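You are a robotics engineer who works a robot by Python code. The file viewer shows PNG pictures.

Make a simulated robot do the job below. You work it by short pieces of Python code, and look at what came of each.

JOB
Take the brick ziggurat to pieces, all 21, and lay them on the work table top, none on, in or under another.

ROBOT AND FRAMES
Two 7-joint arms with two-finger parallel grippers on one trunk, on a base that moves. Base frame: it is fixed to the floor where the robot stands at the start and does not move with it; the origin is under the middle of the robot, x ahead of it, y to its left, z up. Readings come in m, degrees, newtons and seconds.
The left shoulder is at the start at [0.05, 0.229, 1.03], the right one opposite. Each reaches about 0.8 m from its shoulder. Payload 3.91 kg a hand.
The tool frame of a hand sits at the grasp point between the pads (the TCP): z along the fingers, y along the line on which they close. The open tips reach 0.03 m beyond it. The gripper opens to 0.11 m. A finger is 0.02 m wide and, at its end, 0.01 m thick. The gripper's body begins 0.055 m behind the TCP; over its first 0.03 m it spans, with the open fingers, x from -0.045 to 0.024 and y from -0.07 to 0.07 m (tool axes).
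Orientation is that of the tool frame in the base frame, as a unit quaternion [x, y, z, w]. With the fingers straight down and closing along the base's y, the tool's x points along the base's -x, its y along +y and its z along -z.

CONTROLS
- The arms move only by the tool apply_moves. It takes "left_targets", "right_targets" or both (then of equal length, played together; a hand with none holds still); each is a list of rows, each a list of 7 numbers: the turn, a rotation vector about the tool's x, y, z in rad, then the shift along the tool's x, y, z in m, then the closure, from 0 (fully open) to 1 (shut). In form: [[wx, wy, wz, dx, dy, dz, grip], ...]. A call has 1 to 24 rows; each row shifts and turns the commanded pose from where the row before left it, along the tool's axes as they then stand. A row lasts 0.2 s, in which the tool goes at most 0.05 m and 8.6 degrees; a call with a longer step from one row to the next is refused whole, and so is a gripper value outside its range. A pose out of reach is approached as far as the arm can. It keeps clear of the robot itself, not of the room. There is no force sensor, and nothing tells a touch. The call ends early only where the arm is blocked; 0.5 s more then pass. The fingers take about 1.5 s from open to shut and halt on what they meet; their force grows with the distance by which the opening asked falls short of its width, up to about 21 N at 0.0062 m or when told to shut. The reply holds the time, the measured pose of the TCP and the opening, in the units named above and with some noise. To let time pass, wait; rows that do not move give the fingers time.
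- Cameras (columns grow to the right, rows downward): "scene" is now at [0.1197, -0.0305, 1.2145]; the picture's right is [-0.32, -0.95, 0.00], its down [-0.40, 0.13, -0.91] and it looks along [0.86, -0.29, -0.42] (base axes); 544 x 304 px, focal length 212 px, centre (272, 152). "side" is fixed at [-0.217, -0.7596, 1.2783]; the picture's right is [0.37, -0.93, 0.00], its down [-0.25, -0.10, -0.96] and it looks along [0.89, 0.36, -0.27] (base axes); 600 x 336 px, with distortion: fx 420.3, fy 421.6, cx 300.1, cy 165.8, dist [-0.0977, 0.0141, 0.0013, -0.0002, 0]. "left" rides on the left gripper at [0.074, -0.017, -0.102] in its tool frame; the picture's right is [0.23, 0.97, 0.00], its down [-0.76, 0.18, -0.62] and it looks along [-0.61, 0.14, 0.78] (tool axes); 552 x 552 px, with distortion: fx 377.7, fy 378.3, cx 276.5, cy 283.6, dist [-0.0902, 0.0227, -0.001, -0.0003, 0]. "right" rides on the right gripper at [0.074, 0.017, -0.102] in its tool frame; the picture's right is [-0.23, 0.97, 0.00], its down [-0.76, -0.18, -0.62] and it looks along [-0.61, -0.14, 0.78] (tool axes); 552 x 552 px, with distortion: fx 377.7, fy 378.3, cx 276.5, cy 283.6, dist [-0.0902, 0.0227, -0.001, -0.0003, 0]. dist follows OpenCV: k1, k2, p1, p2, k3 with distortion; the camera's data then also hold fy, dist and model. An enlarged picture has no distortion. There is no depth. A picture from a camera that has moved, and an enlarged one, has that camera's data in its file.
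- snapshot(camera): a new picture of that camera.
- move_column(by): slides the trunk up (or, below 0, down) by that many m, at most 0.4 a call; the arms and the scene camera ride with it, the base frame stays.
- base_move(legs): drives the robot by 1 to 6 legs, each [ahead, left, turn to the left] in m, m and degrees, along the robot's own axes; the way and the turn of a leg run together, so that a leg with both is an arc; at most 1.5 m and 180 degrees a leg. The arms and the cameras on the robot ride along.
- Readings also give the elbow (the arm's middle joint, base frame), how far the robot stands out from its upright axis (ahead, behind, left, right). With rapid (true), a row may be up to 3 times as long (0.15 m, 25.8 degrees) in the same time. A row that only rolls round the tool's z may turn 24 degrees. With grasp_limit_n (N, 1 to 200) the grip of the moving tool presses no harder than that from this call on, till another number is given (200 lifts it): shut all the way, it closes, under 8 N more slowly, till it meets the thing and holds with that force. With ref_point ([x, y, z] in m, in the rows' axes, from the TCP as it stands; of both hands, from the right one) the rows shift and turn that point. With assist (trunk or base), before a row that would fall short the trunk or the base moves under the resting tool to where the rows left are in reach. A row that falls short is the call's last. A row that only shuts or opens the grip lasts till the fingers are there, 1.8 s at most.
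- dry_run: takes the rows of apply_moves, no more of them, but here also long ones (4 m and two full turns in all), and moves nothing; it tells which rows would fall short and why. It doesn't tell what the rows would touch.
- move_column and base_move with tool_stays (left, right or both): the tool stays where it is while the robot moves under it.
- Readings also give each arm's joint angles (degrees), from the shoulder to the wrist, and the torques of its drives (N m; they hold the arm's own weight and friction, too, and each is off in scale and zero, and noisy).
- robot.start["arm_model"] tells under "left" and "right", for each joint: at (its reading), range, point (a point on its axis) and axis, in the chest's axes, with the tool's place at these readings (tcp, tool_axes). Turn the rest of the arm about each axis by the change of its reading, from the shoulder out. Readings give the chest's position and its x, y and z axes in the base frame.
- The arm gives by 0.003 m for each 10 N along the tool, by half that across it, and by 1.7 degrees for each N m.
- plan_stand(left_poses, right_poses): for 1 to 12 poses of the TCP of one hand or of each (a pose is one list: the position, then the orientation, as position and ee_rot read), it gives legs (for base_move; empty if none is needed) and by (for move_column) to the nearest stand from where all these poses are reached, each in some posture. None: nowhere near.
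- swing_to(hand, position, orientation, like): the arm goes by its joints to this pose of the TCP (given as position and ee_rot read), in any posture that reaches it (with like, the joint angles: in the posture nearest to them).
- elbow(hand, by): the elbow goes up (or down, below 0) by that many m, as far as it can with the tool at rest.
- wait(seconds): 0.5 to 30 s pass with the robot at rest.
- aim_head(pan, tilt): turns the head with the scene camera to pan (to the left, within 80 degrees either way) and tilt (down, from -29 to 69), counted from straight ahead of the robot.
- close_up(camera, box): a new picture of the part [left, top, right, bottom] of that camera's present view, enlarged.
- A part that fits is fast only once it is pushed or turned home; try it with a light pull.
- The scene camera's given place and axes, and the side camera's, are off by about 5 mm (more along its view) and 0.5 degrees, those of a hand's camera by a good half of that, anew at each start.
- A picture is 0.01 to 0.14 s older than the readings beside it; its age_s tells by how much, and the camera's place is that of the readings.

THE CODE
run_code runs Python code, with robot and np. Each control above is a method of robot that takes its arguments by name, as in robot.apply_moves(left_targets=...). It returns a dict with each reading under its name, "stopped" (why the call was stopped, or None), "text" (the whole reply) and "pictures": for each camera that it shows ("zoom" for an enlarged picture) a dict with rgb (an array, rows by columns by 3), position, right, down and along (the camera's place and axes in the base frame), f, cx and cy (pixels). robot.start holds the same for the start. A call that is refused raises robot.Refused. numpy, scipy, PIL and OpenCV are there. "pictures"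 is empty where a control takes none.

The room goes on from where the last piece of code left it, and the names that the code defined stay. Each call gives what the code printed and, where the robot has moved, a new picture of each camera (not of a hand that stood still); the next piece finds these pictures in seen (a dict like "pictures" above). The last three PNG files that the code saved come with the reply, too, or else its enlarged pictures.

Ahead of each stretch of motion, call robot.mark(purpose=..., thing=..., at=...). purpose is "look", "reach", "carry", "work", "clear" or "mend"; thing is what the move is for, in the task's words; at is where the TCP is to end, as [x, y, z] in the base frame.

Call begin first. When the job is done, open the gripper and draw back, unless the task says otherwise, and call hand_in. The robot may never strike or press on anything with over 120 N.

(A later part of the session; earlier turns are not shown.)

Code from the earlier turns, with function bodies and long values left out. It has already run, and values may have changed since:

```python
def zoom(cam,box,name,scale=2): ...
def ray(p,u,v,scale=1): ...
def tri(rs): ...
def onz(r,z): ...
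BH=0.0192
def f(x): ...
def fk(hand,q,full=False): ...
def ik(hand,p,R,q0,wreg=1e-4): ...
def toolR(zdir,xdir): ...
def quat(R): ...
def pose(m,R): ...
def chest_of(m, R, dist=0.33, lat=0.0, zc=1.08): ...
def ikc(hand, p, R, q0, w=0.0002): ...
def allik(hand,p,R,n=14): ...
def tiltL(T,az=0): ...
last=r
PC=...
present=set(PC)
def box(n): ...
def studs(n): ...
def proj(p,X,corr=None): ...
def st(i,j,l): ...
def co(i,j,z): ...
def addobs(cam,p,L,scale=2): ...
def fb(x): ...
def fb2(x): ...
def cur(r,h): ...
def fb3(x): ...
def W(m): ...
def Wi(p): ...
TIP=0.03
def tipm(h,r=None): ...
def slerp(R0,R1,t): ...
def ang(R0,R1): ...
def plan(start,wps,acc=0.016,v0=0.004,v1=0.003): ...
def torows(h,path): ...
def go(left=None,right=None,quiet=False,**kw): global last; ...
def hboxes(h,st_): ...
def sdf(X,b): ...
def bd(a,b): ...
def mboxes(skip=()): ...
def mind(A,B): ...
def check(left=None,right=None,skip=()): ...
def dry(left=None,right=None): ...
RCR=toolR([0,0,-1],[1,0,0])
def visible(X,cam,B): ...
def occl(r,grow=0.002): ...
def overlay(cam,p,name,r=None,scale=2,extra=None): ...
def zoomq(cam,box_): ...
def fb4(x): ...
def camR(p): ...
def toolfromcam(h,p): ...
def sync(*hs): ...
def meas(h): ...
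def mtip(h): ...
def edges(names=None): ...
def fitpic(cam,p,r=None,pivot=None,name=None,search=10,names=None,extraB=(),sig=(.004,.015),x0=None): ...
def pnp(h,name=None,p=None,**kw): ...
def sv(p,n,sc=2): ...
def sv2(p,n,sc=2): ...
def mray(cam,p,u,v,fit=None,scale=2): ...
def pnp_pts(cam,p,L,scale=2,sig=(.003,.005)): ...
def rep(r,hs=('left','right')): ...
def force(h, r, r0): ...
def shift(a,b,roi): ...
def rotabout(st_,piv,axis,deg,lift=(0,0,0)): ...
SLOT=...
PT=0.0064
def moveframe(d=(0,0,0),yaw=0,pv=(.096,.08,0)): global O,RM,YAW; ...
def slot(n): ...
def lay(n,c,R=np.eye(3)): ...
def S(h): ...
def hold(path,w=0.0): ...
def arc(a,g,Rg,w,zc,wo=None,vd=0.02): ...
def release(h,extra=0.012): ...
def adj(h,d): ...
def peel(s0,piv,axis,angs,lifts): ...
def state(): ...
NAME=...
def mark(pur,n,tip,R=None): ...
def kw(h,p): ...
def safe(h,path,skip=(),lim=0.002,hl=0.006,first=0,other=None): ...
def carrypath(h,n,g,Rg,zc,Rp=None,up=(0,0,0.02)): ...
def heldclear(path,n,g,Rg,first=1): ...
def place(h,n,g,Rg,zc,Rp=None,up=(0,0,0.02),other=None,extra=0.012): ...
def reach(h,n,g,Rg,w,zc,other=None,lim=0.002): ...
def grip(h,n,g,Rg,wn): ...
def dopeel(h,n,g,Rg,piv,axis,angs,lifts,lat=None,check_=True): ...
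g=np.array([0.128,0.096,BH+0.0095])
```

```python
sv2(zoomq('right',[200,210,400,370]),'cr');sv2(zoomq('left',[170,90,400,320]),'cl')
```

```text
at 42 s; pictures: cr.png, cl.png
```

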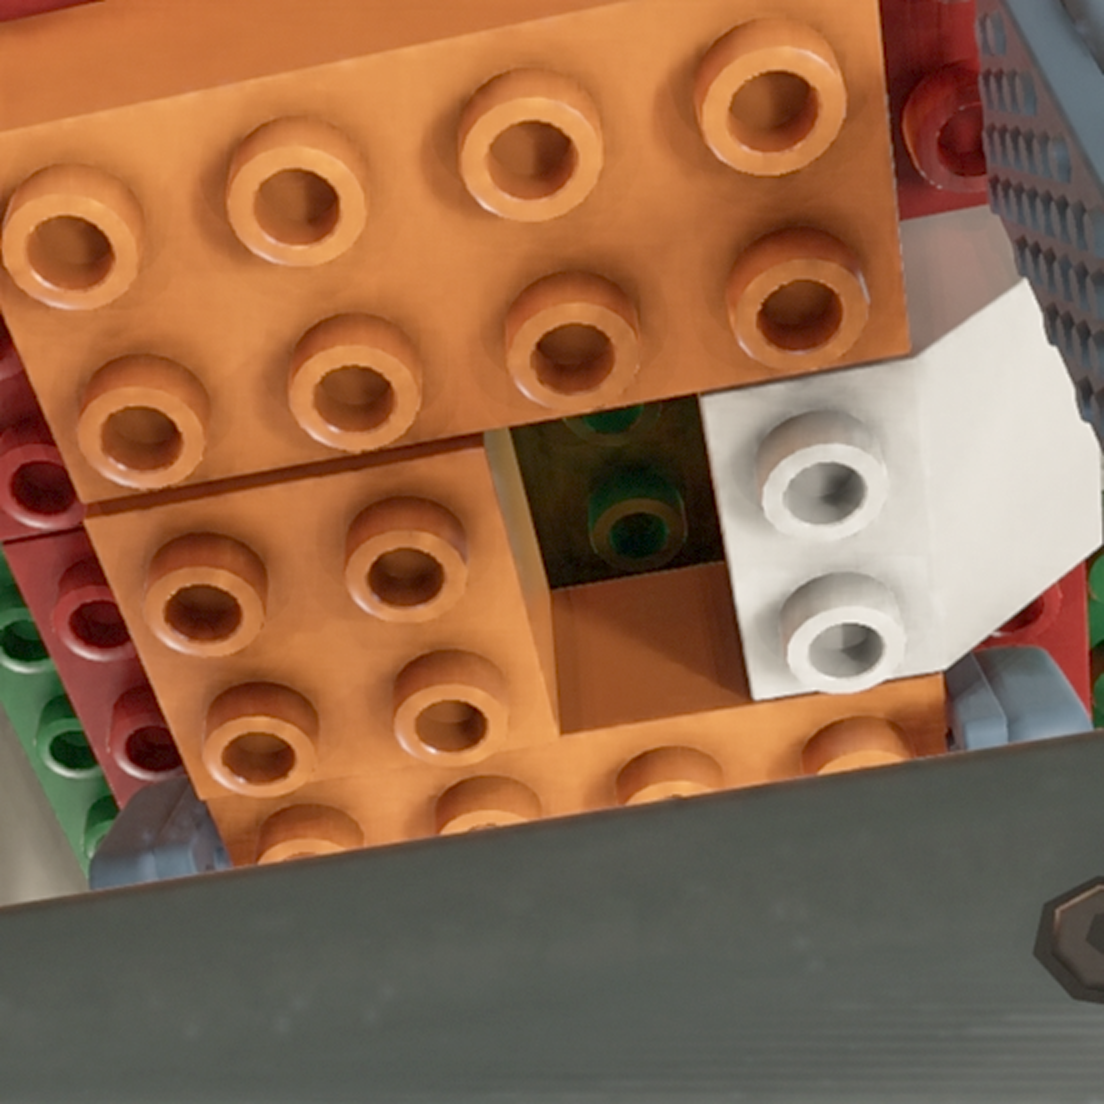

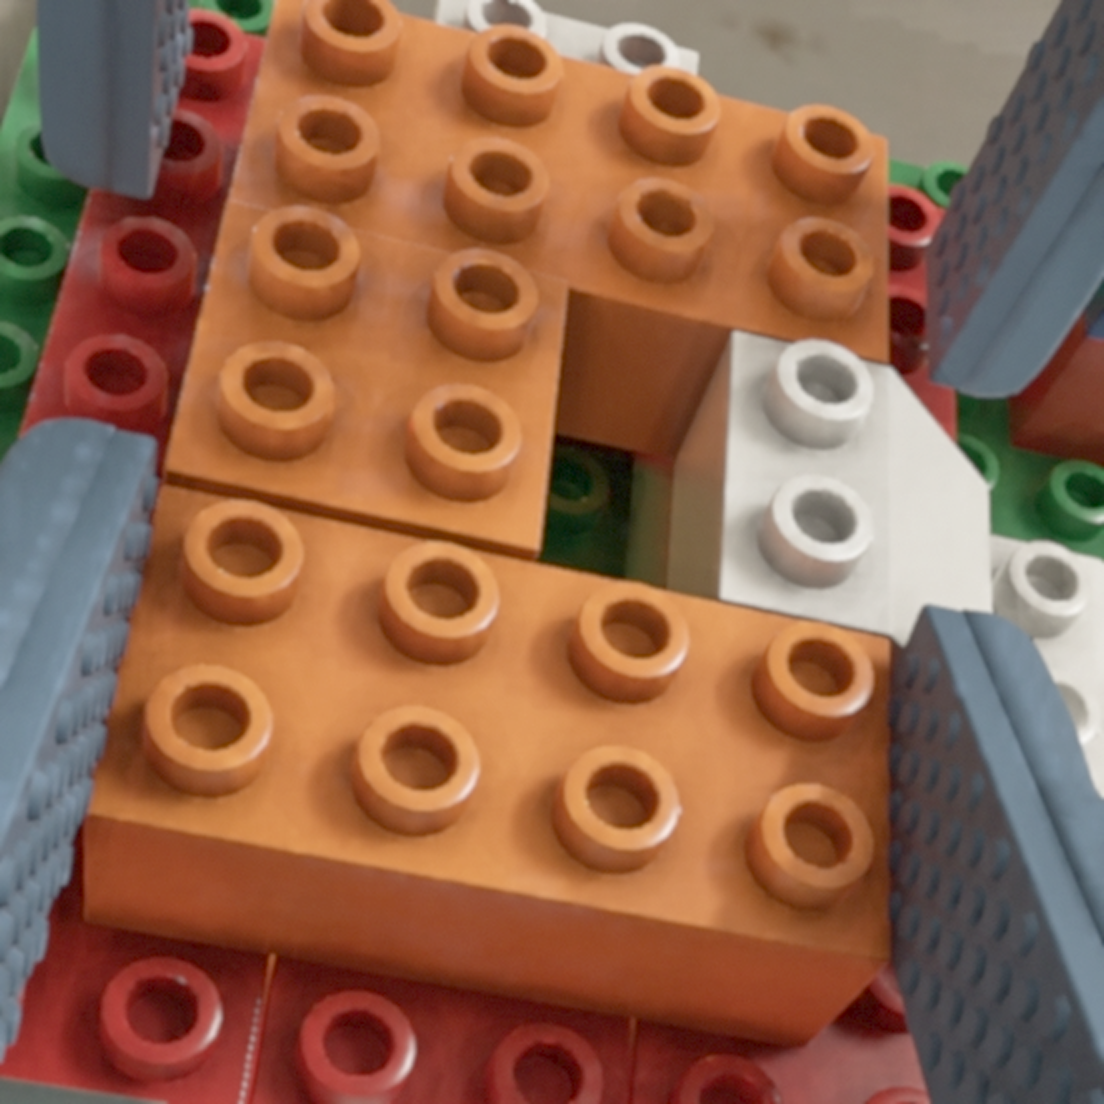

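```python
PC['orM']=(5,6,2,2,BH+0.001,BH,'brick',None);PC['rMR']=(8,5,2,2,0,BH,'brick',None);PC['rML']=(2,5,2,2,0,BH,'brick',None)
adj('right',[0.0002,0.0002,0.0010])
grip('right','orR',g,RCR,0.064)
dopeel('right','orR',g,RCR,[0.128,0.064,BH],[1,0,0],[2.5,6,10,15,20,25],[0,.001,.002,.003,.004,.005]);pnp('left')
sv2(zoomq('side',[215,160,315,240]),'cd');sv2(zoomq('left',[150,20,420,290]),'cl')
```

```text
grip 62.6
rows 1 6 {'hands': (0.0375, 'tip', 'tip', 0), 'left': (9,), 'right': (0.0047, 'tip', 'rFR_studs', 0)}
t 44.7 rows 6
left cmd [76.2 96.  35. ] read-cmd [-2.2  0.2 -0.7] rot [-0.28  0.05 -0.11] w 62.8 tq [14.66, 0.04, 7.16, 2.31, 0.7, -0.52, 0.15]
right cmd [128.   89.   46.3] read-cmd [ 0.1 -0.6 -2.2] rot [ 0.24 -0.33 -0.12] w 62.6 tq [13.7, 0.27, 5.32, -2.94, -0.23, 0.2, -0.13]
F [-3.4  3.3 -4.2] [ 2.6  3.2 -0.2]
right pnp [128.   90.   45.6] -cmd [ 0.   1.  -0.8] rot [ 0.4  -0.61  0.16] (753, 1006, 0.62)
left pnp [76.1 95.7 34.9] -cmd [-0.1 -0.3 -0.1] rot [-0.09  0.3  -0.29] (638, 1001, 0.71)
at 45 s; pictures: scene, right, side, cd.png, cl.png
```

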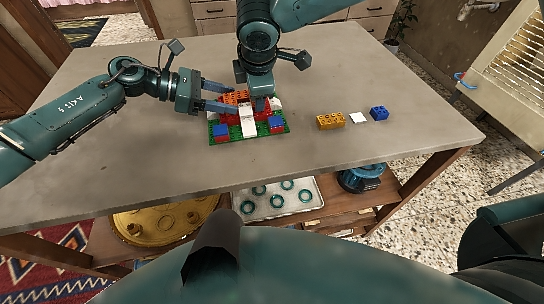

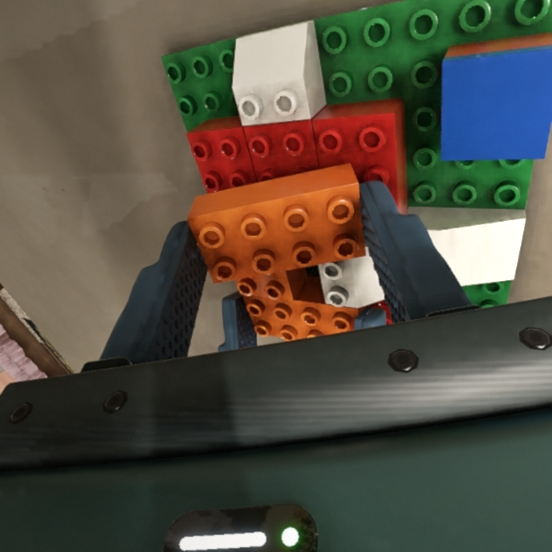

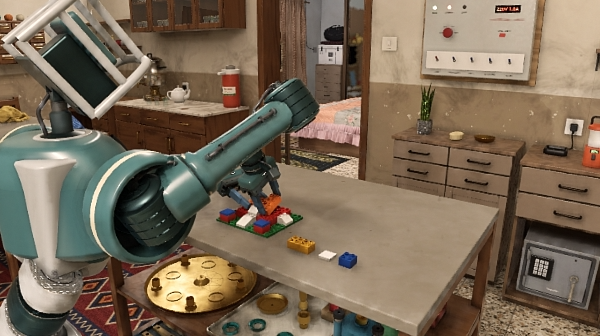

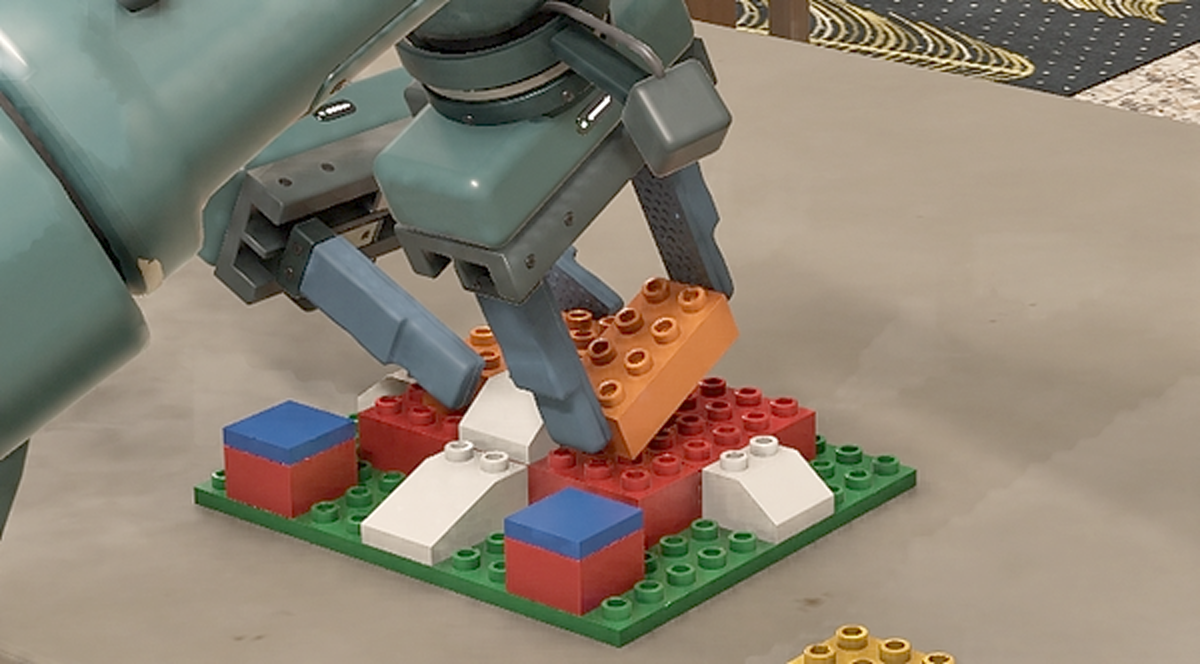

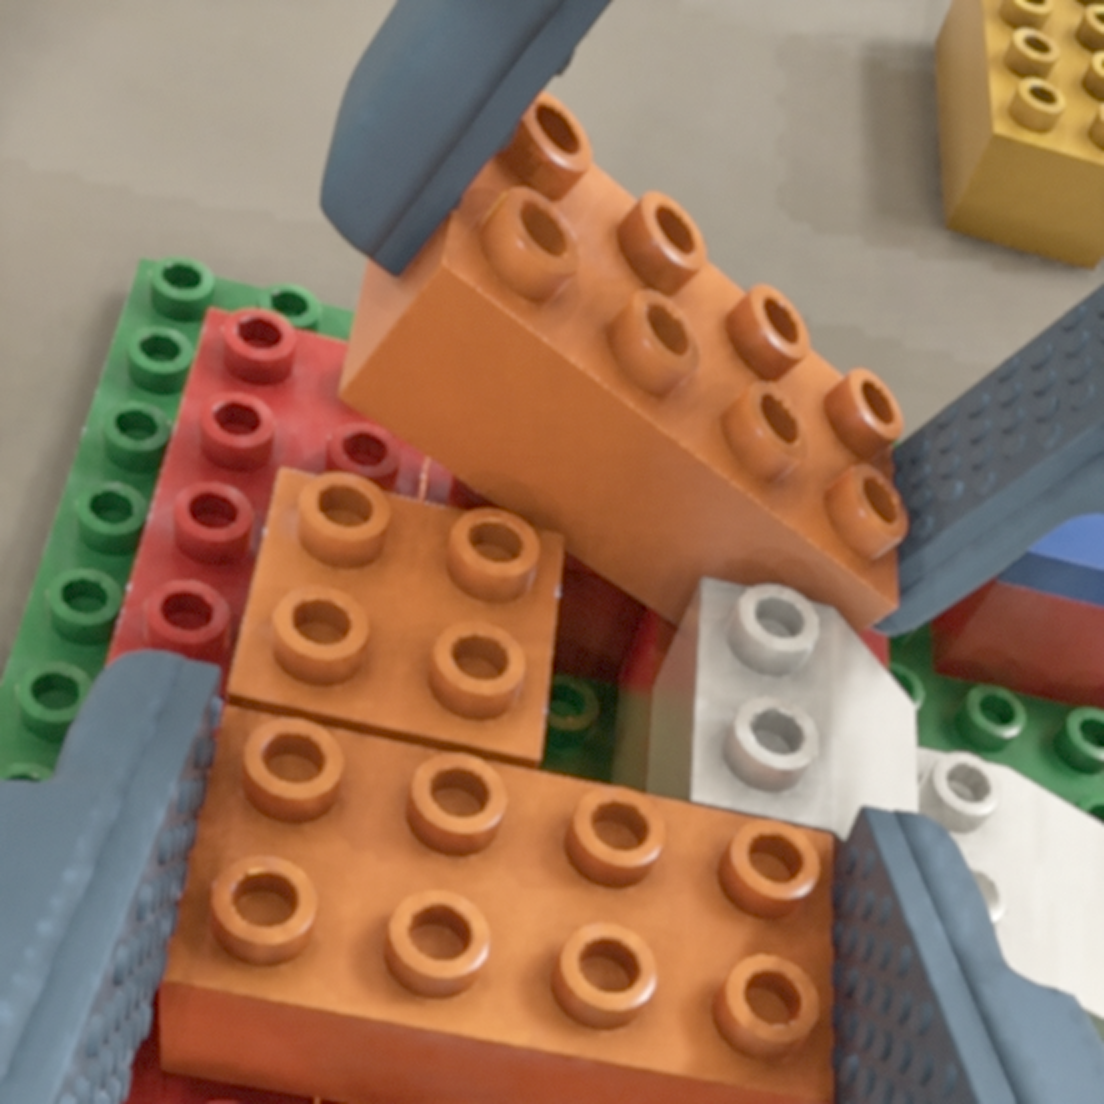

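```python
SLOT.update({'rFR':(.29,.165),'rBR':(.375,.165),'orR':(.28,.085),'slF':(.342,.085),'rMR':(.405,.085),'orM':(.46,.085),'slU':(.48,.005)})
place('right','orR',g,RCR,0.055,up=(0.004,0,0.02))
g=np.array([0.0985,0.112,BH+0.0095])
reach('right','orM',g,RCR,0.038,0.07,lim=0.0015);
sv2(zoomq('left',[150,60,420,330]),'cl')
```

```text
rows 1 7 {'hands': (0.0597, 'tip', 'tip', 0), 'left': (9,), 'right': (0.0103, 'tip', 'table', 6)}
held (0.0221, 'orR', 'rFR_studs', 1)
t 46.7 rows 8
left cmd [76.2 96.  35. ] read-cmd [-2.   0.6 -0.7] rot [-0.27  0.17  0.  ] w 62.8 tq [14.12, 0.85, 7.7, 2.74, 0.93, -0.36, 0.04]
right cmd [282.7  85.    3.9] read-cmd [ 1.   1.3 -1.2] rot [ 0.41 -0.03 -0.19] w 62.6 tq [14.13, -1.24, 4.92, -1.85, -0.07, 0.03, -0.01]
rows 1 9 {'hands': (0.008, 'tip', 'tip', 7), 'left': (9,), 'right': (0.003, 'tip', 'orM', 7)}
t 49.5 rows 9
left cmd [76.2 96.  35. ] read-cmd [-1.8  0.5 -0.7] rot [-0.28  0.05 -0.11] w 62.8 tq [14.46, 0.78, 7.09, 2.59, 0.73, -0.4, 0.1]
right cmd [ 98.5 112.   28.7] read-cmd [ 0.1  1.  -2.9] rot [ 0.11 -0.23 -0.26] w 38.9 tq [15.96, 2.04, 4.29, -2.68, -0.01, 0.07, -0.12]
right pnp [ 97.6 113.2  26.9] -cmd [-0.9  1.2 -1.8] rot [ 0.44 -0.25 -0.21] (919, 993, 0.63)
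at 50 s; pictures: scene, right, side, cl.png
```

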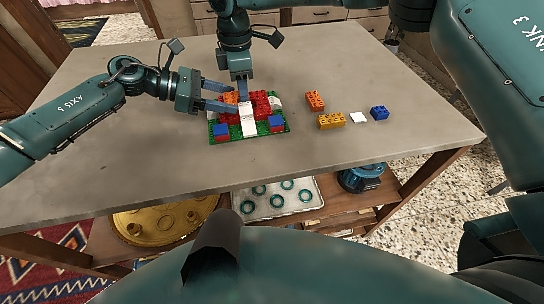

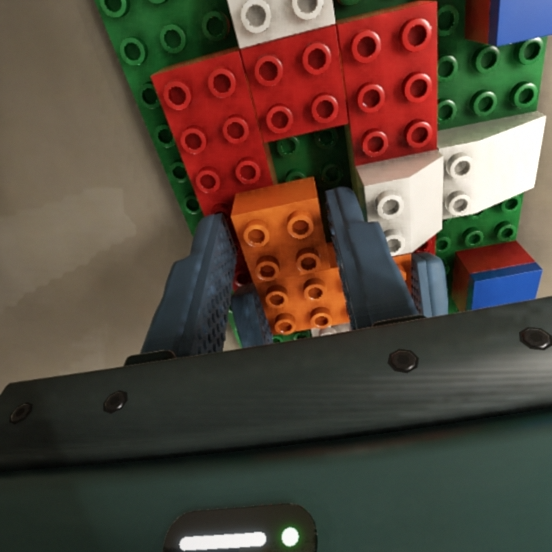

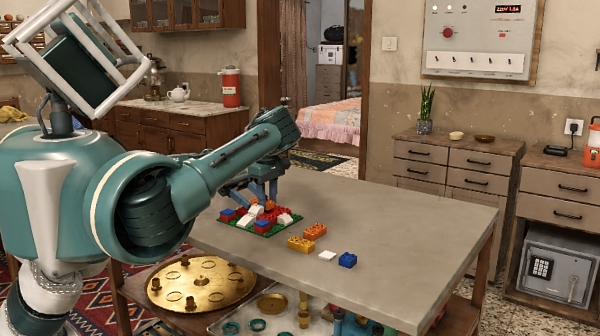

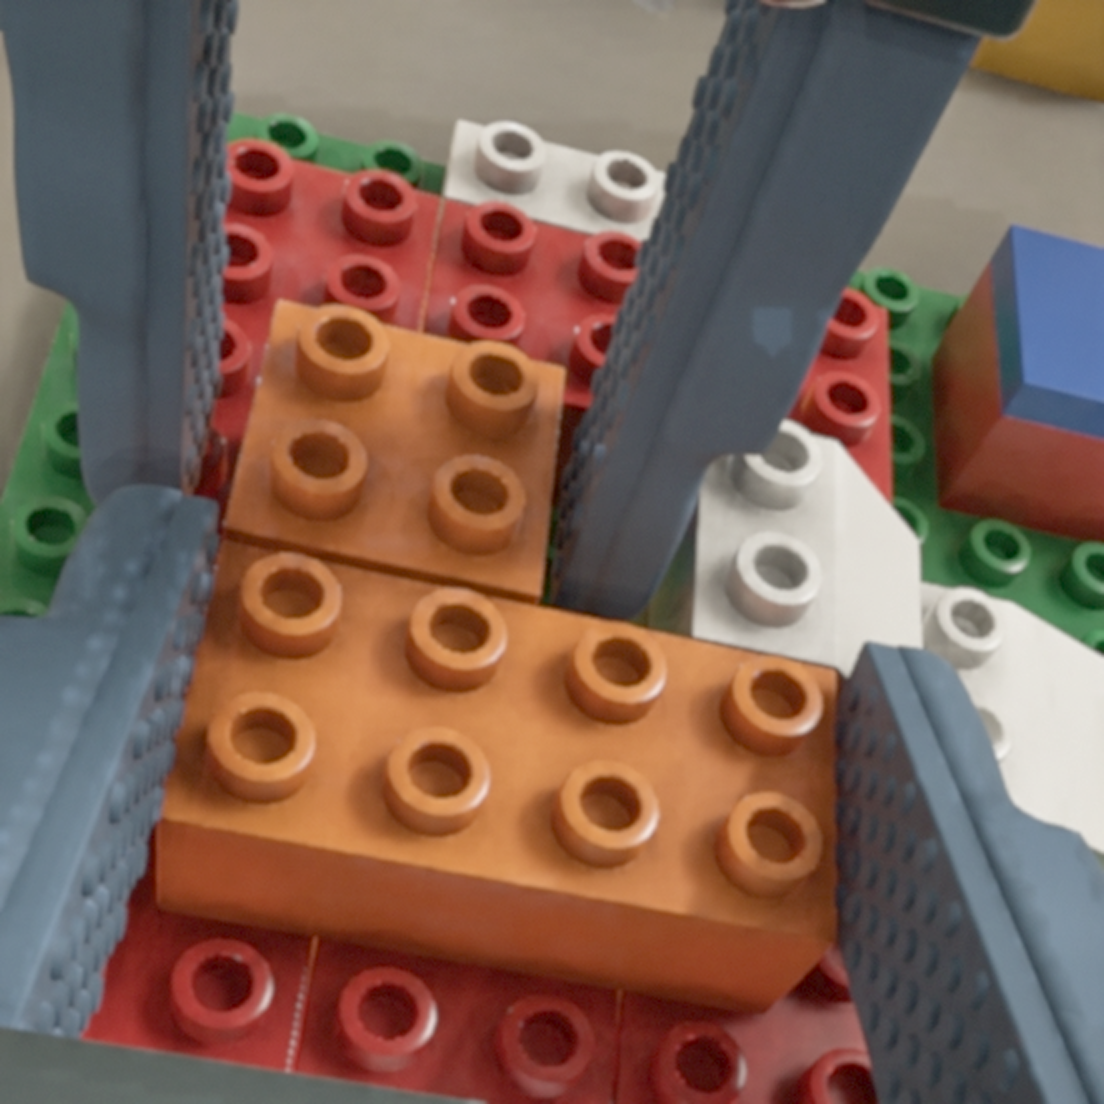

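```python
adj('right',[-0.0005,0.0008,-0.0010])
g=np.array([0.098,0.112,BH+0.0085])
grip('right','orM',g,RCR,0.031)
dopeel('right','orM',g,RCR,[0.098,0.128,BH],[-1,0,0],[1,2,3,4],[.002,.005,.009,.014]);pnp('left')
sv2(zoomq('side',[215,160,315,240]),'cd');sv2(zoomq('left',[150,20,420,290]),'cl')
```

```text
grip 30.8
rows 1 4 {'hands': (0.0075, 'tip', 'tip', 0), 'left': (9,), 'right': (0.0059, 'tip', 'rBR_studs', 0)}
t 52.5 rows 4
left cmd [76.2 96.  35. ] read-cmd [-2.   0.5 -0.7] rot [-0.21 -0.   -0.06] w 62.8 tq [14.23, 1.2, 6.84, 2.78, 0.76, -0.44, 0.08]
right cmd [ 98.  112.6  42.8] read-cmd [ 0.6 -1.4 -1. ] rot [ 0.35 -0.2  -0.03] w 30.8 tq [16.32, 1.77, 3.98, -2.42, 0.02, 0.04, -0.02]
F [ 0.9  1.4 -2. ] [-0.4 -1.8  1.1]
right pnp [ 98.1 111.6  42.4] -cmd [ 0.1 -1.1 -0.3] rot [ 0.62 -0.24  0.09] (939, 1118, 0.62)
left pnp [76.2 96.  35. ] -cmd [-0.1  0.  -0. ] rot [-0.3   0.19 -0.01] (600, 800, 0.73)
at 53 s; pictures: scene, right, side, cd.png, cl.png
```

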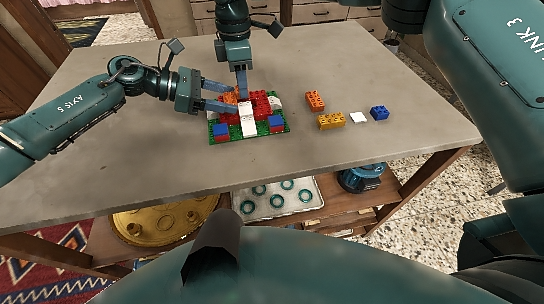

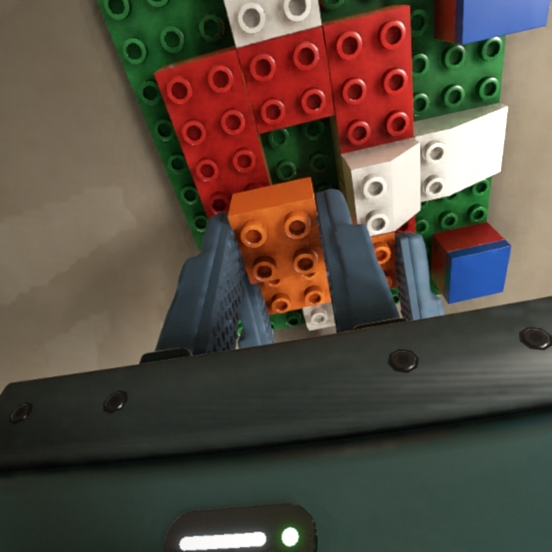

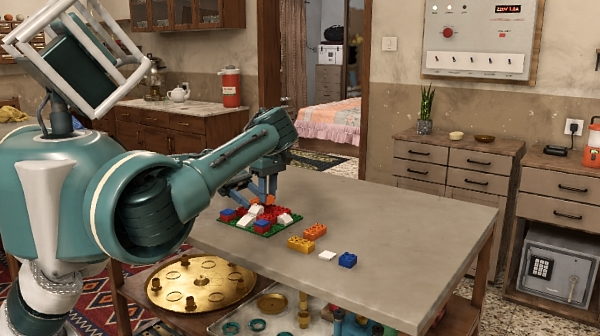

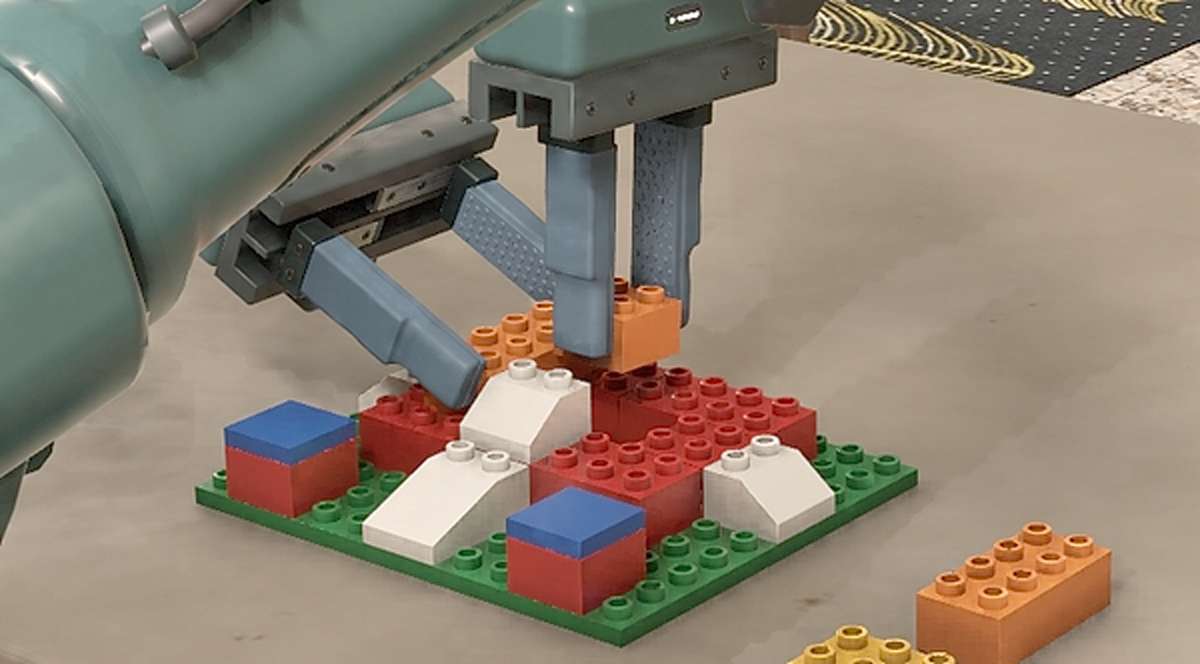

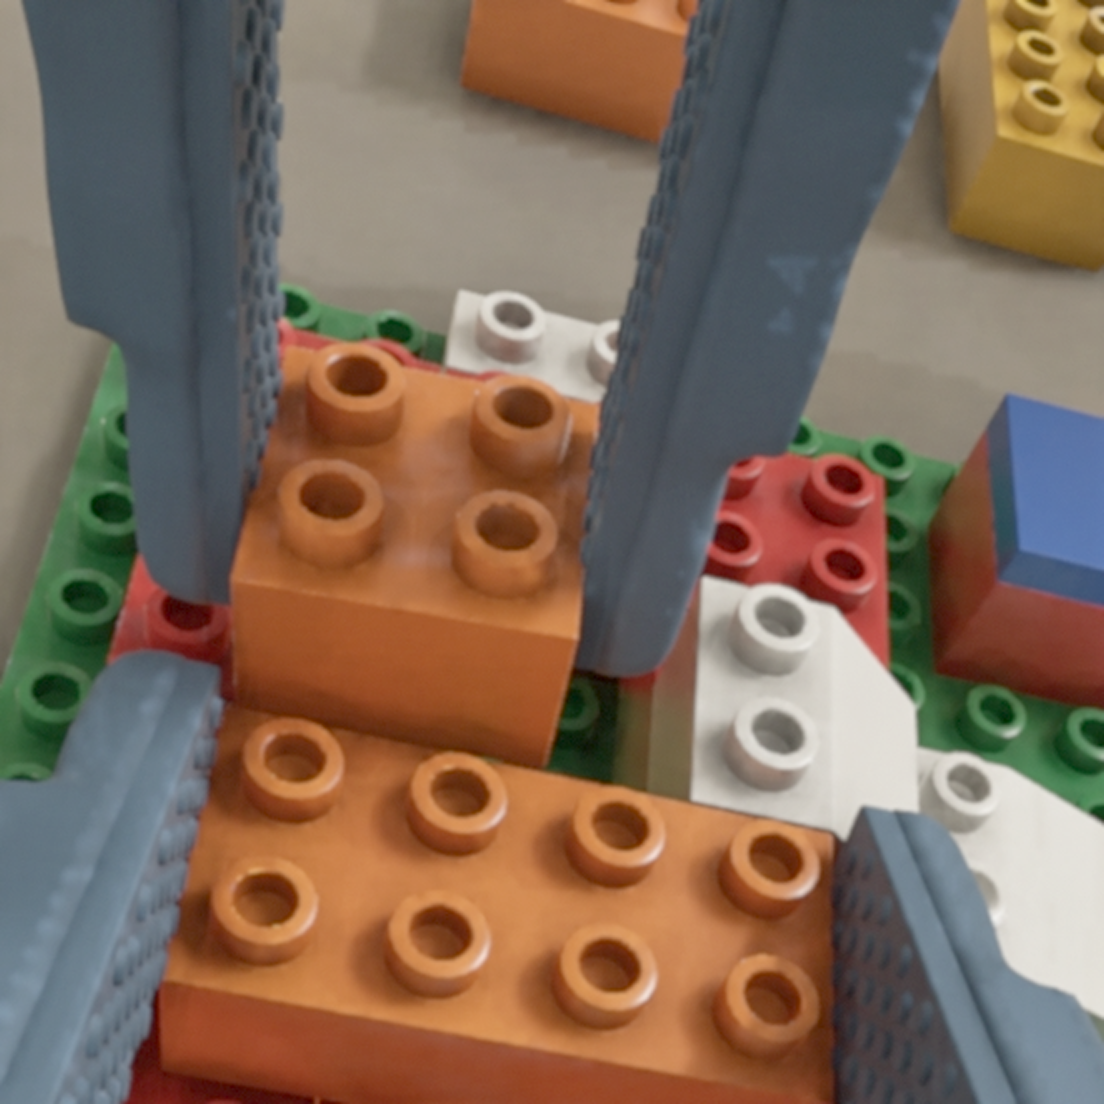

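```python
g_=g+[0,0,0.0005]
place('right','orM',g_,RCR,0.055,up=(0.008,0,0.014))
g=np.array([0.1735,0.096,0.0095])
reach('right','slR',g,RCR,0.046,0.05);
```

```text
rows 1 12 {'hands': (0.0396, 'tip', 'tip', 0), 'left': (9,), 'right': (0.0088, 'tip', 'table', 11)}
held (0.0182, 'orM', 'slU', 1)
t 55.6 rows 13
left cmd [76.2 96.  35. ] read-cmd [-2.   0.6 -0.7] rot [-0.22  0.13 -0.08] w 62.8 tq [14.36, 0.09, 7.48, 2.53, 0.89, -0.48, 0.07]
right cmd [464.7  83.8   2.4] read-cmd [ 2.  -0.2 -0.8] rot [-0.16 -0.02  0.22] w 30.8 tq [13.52, -2.16, 5.04, -1.58, 0.02, 0.05, -0.04]
rows 1 11 {'hands': (0.0696, 'tip', 'body', 10), 'left': (9,), 'right': (0.0035, 'tip', 'rBR', 9)}
t 58.9 rows 11
left cmd [76.2 96.  35. ] read-cmd [-1.9  0.5 -0.7] rot [-0.21 -0.   -0.06] w 62.8 tq [14.66, 0.35, 7.42, 2.73, 0.9, -0.43, 0.11]
right cmd [173.5  96.    9.5] read-cmd [ 0.9 -1.   0.2] rot [ 0.2  -0.3   0.06] w 45.3 tq [15.36, 1.07, 4.54, -1.87, -0.1, 0.1, -0.05]
right pnp [174.   95.4  10.1] -cmd [ 0.5 -0.6  0.6] rot [ 0.35 -0.59  0.21] (497, 541, 0.6)
at 59 s; pictures: scene, right, side
```

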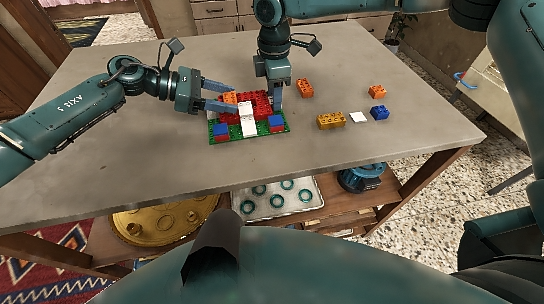

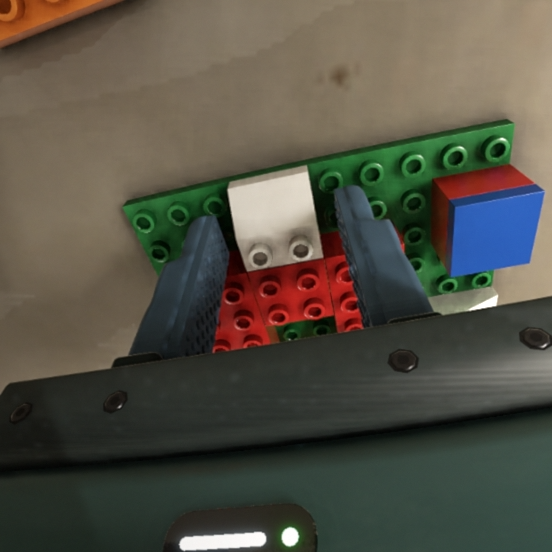

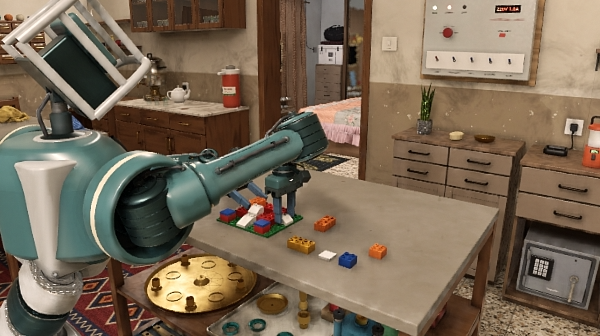

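```python
adj('right',[0.0003,-0.0004,0.0004])
grip('right','slR',g,RCR,0.032)
dopeel('right','slR',g,RCR,[0.176,0.080,0],[1,0,0],[3,9,16,23,29],[0,.001,.002,.003,.005]);pnp('left')
sideC=zoomq('side',[215,160,315,240]);sv2(sideC,'cd');sv2(zoomq('left',[150,20,420,290]),'cl')
```

```text
grip 30.5
rows 1 5 {'hands': (0.0671, 'tip', 'body', 3), 'left': (9,), 'right': (0.0035, 'tip', 'rMR', 0)}
t 61.4 rows 5
left cmd [76.2 96.  35. ] read-cmd [-1.9  0.4 -0.7] rot [-0.27  0.17  0.  ] w 62.8 tq [14.72, 1.11, 7.38, 2.26, 0.78, -0.44, 0.06]
right cmd [173.5  89.4  21.1] read-cmd [ 1.8 -0.5 -0.3] rot [ 0.39 -0.11 -0.27] w 30.5 tq [12.75, -0.1, 5.24, -2.45, -0.35, 0.04, -0.15]
F [-3.4  4.5 -5.7] [-1.6 -1.   0.2]
right pnp [174.4  90.1  21.6] -cmd [0.9 0.7 0.6] rot [ 0.48  0.17 -0.2 ] (377, 528, 0.6)
left pnp [76.1 96.  35.1] -cmd [-0.1 -0.   0.1] rot [-0.29  0.14 -0.1 ] (901, 1133, 0.76)
at 61 s; pictures: scene, right, side, cd.png, cl.png
```

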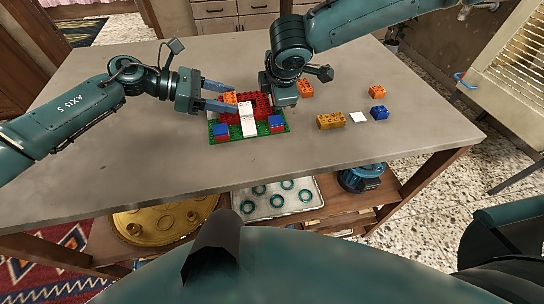

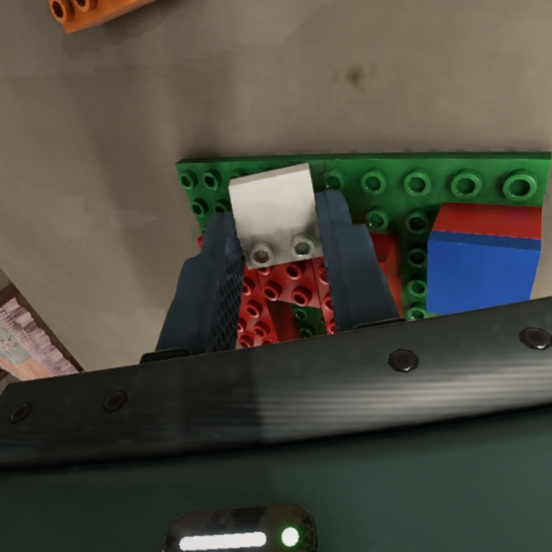

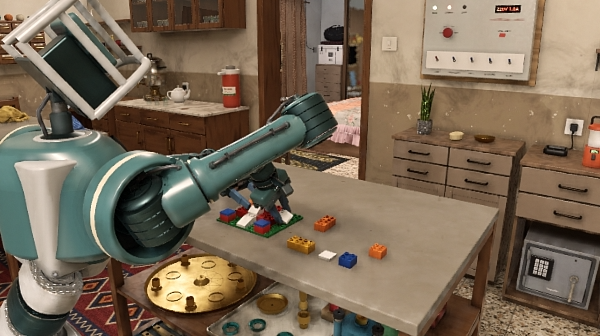

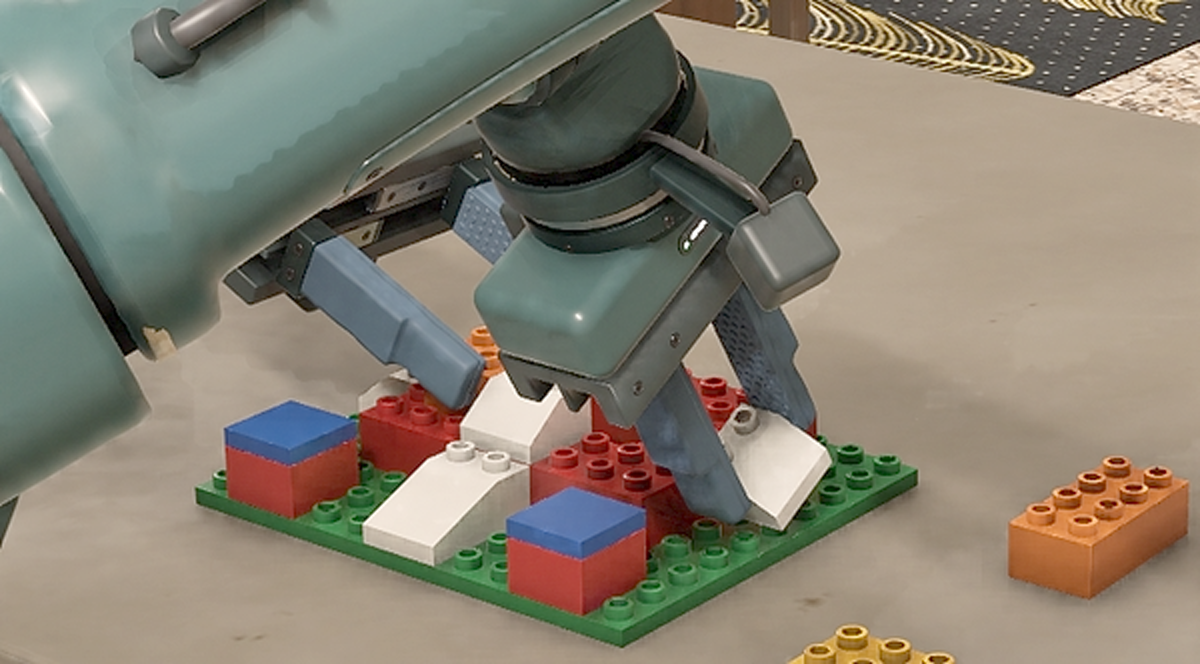

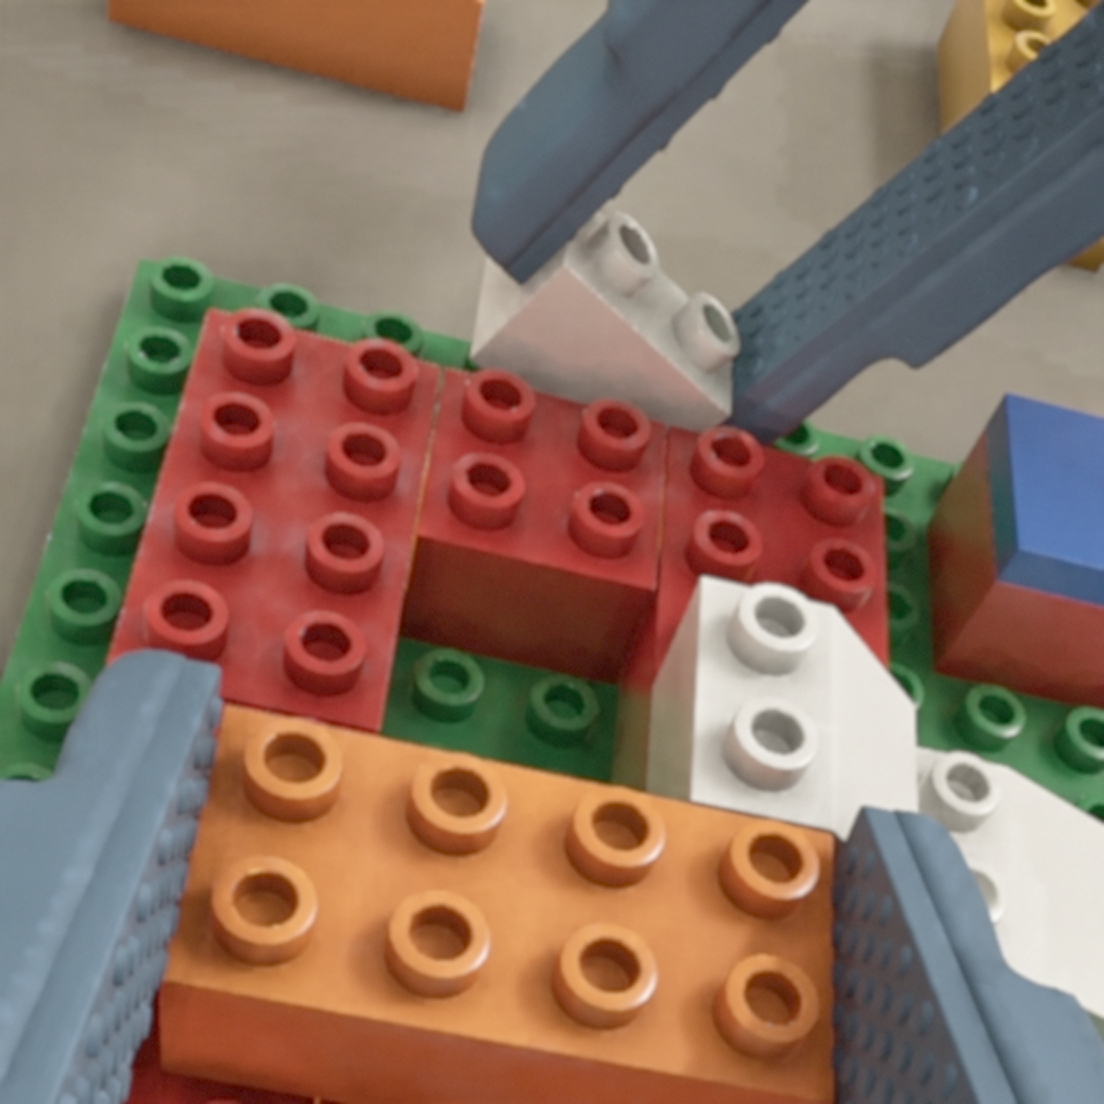

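```python
place('right','slR',g,RCR,0.05,up=(0.012,0,0.025))
g=np.array([0.160,0.016,BH+0.0012])
reach('right','tiR',g,RCR,0.040,0.055,lim=0.0015);
sv2(zoomq('side',[230,190,310,240]),'cd')
```

```text
rows 1 9 {'hands': (0.1037, 'tip', 'body', 0), 'left': (9,), 'right': (0.0103, 'tip', 'table', 8)}
held (0.017, 'slR', 'yellow', 3)
t 63.8 rows 10
left cmd [76.2 96.  35. ] read-cmd [-2.   0.5 -0.7] rot [-0.27  0.17  0.  ] w 62.8 tq [14.59, 0.54, 7.38, 2.89, 0.86, -0.47, 0.04]
right cmd [384.3 -55.7   3.9] read-cmd [ 1.3 -1.5 -1.6] rot [ 0.27 -0.21 -0.26] w 30.5 tq [8.28, -3.75, 4.97, -1.06, 0.01, 0.01, -0.1]
rows 1 10 {'hands': (0.0697, 'tip', 'fing', 9), 'left': (9,), 'right': (0.0023, 'tip', 'rFR', 9)}
t 66.8 rows 10
left cmd [76.2 96.  35. ] read-cmd [-1.8  0.5 -0.7] rot [-0.27  0.17  0.  ] w 62.8 tq [14.38, 0.91, 7.39, 2.38, 0.76, -0.44, 0.04]
right cmd [160.   16.   20.4] read-cmd [ 0.4 -0.6 -1.7] rot [ 0.18 -0.14 -0.19] w 40.6 tq [13.33, 0.12, 5.23, -1.82, -0.09, 0.09, -0.04]
right pnp [160.8  15.1  20.1] -cmd [ 0.8 -0.9 -0.3] rot [ 0.2  -0.03 -0.07] (726, 772, 0.6)
at 67 s; pictures: scene, right, side, cd.png
```

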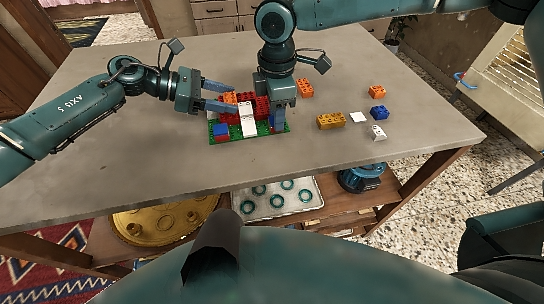

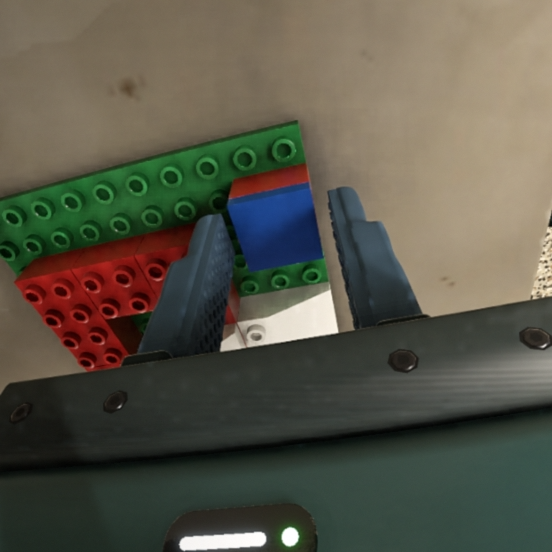

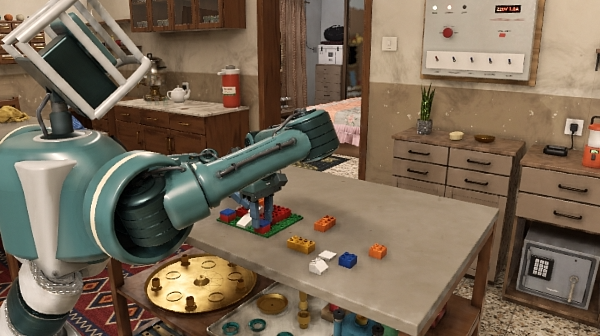

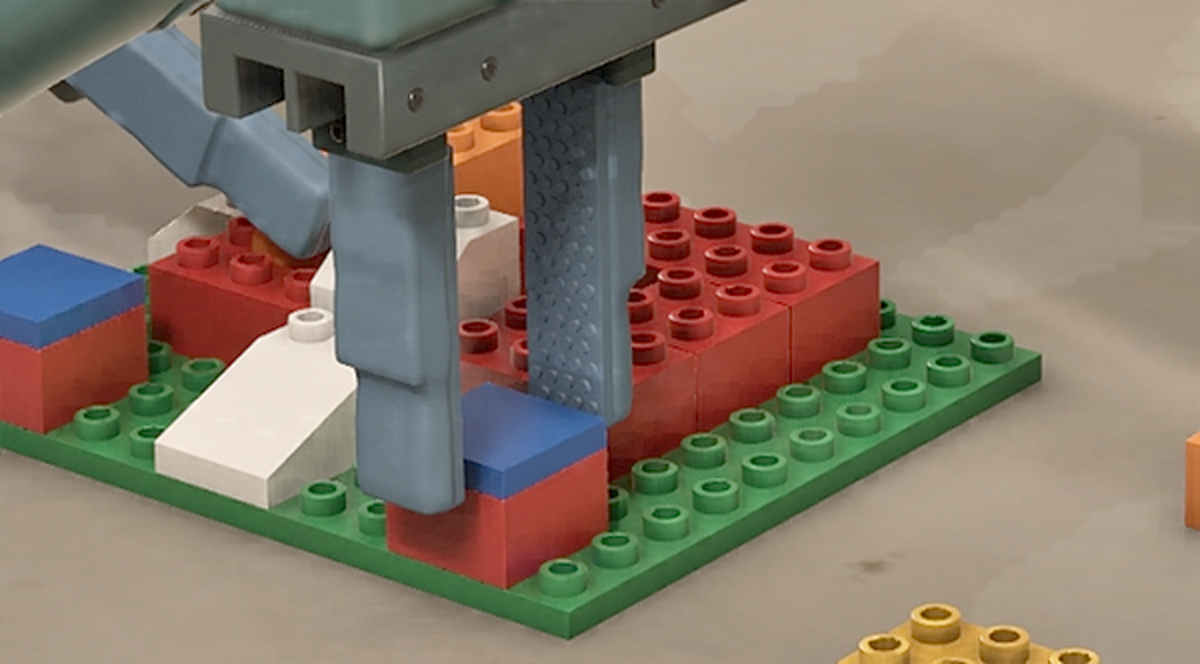

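```python
cd=zoomq('side',[230,190,310,240]);fd=fitpic('side',cd,search=6,sig=(.003,.005));o,d=mray('side',cd,465,503,fd);X=o+d*(-0.0062-o[1])/d[1];print(X,fd[2])
assert 0.0190<X[2]<0.0218
adj('right',[0.0005,-0.0009,-0.0002]);g=np.array([0.160,0.016,BH+0.0008])
grip('right','tiR',g,RCR,0.031)
dopeel('right','tiR',g,RCR,[0.160,0.0,BH],[1,0,0],[1,4,8,13,20,27],[0,0,0,.001,.002,.004],lat=[(0,y,0) for y in (.0025,.003,.003,.002,.001,0)]);pnp('left')
sv2(zoomq('side',[230,190,310,240]),'cd');sv2(zoomq('left',[280,60,500,280]),'cl')
```

```text
[ 0.17143655 -0.0062      0.01994604] (903, 978, 0.57)
grip 31.0
rows 1 6 {'hands': (0.0698, 'tip', 'fing', 0), 'left': (9,), 'right': (-0.0001, 'tip', 'poR_studs', 1)}
t 69.3 rows 6
left cmd [76.2 96.  35. ] read-cmd [-1.7  0.1 -0.8] rot [-0.26  0.24 -0.18] w 62.8 tq [14.3, 0.87, 7.57, 2.51, 0.78, -0.36, 0.07]
right cmd [160.   13.9  31.2] read-cmd [ 0.9  0.4 -1.7] rot [ 0.19 -0.09 -0.11] w 31.1 tq [11.97, 0.52, 4.73, -1.77, -0.54, -0.06, -0.05]
F [-0.9  2.3 -4.4] [ 0.3  2.3 -0.4]
right pnp [159.8  14.8  30.9] -cmd [-0.2  0.9 -0.3] rot [ 0.26 -0.16 -0.18] (680, 827, 0.66)
left pnp [76.1 95.9 35. ] -cmd [-0.1 -0.2  0. ] rot [-0.14  0.24 -0.27] (916, 1163, 0.78)
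at 69 s; pictures: scene, right, side, cd.png, cl.png
```

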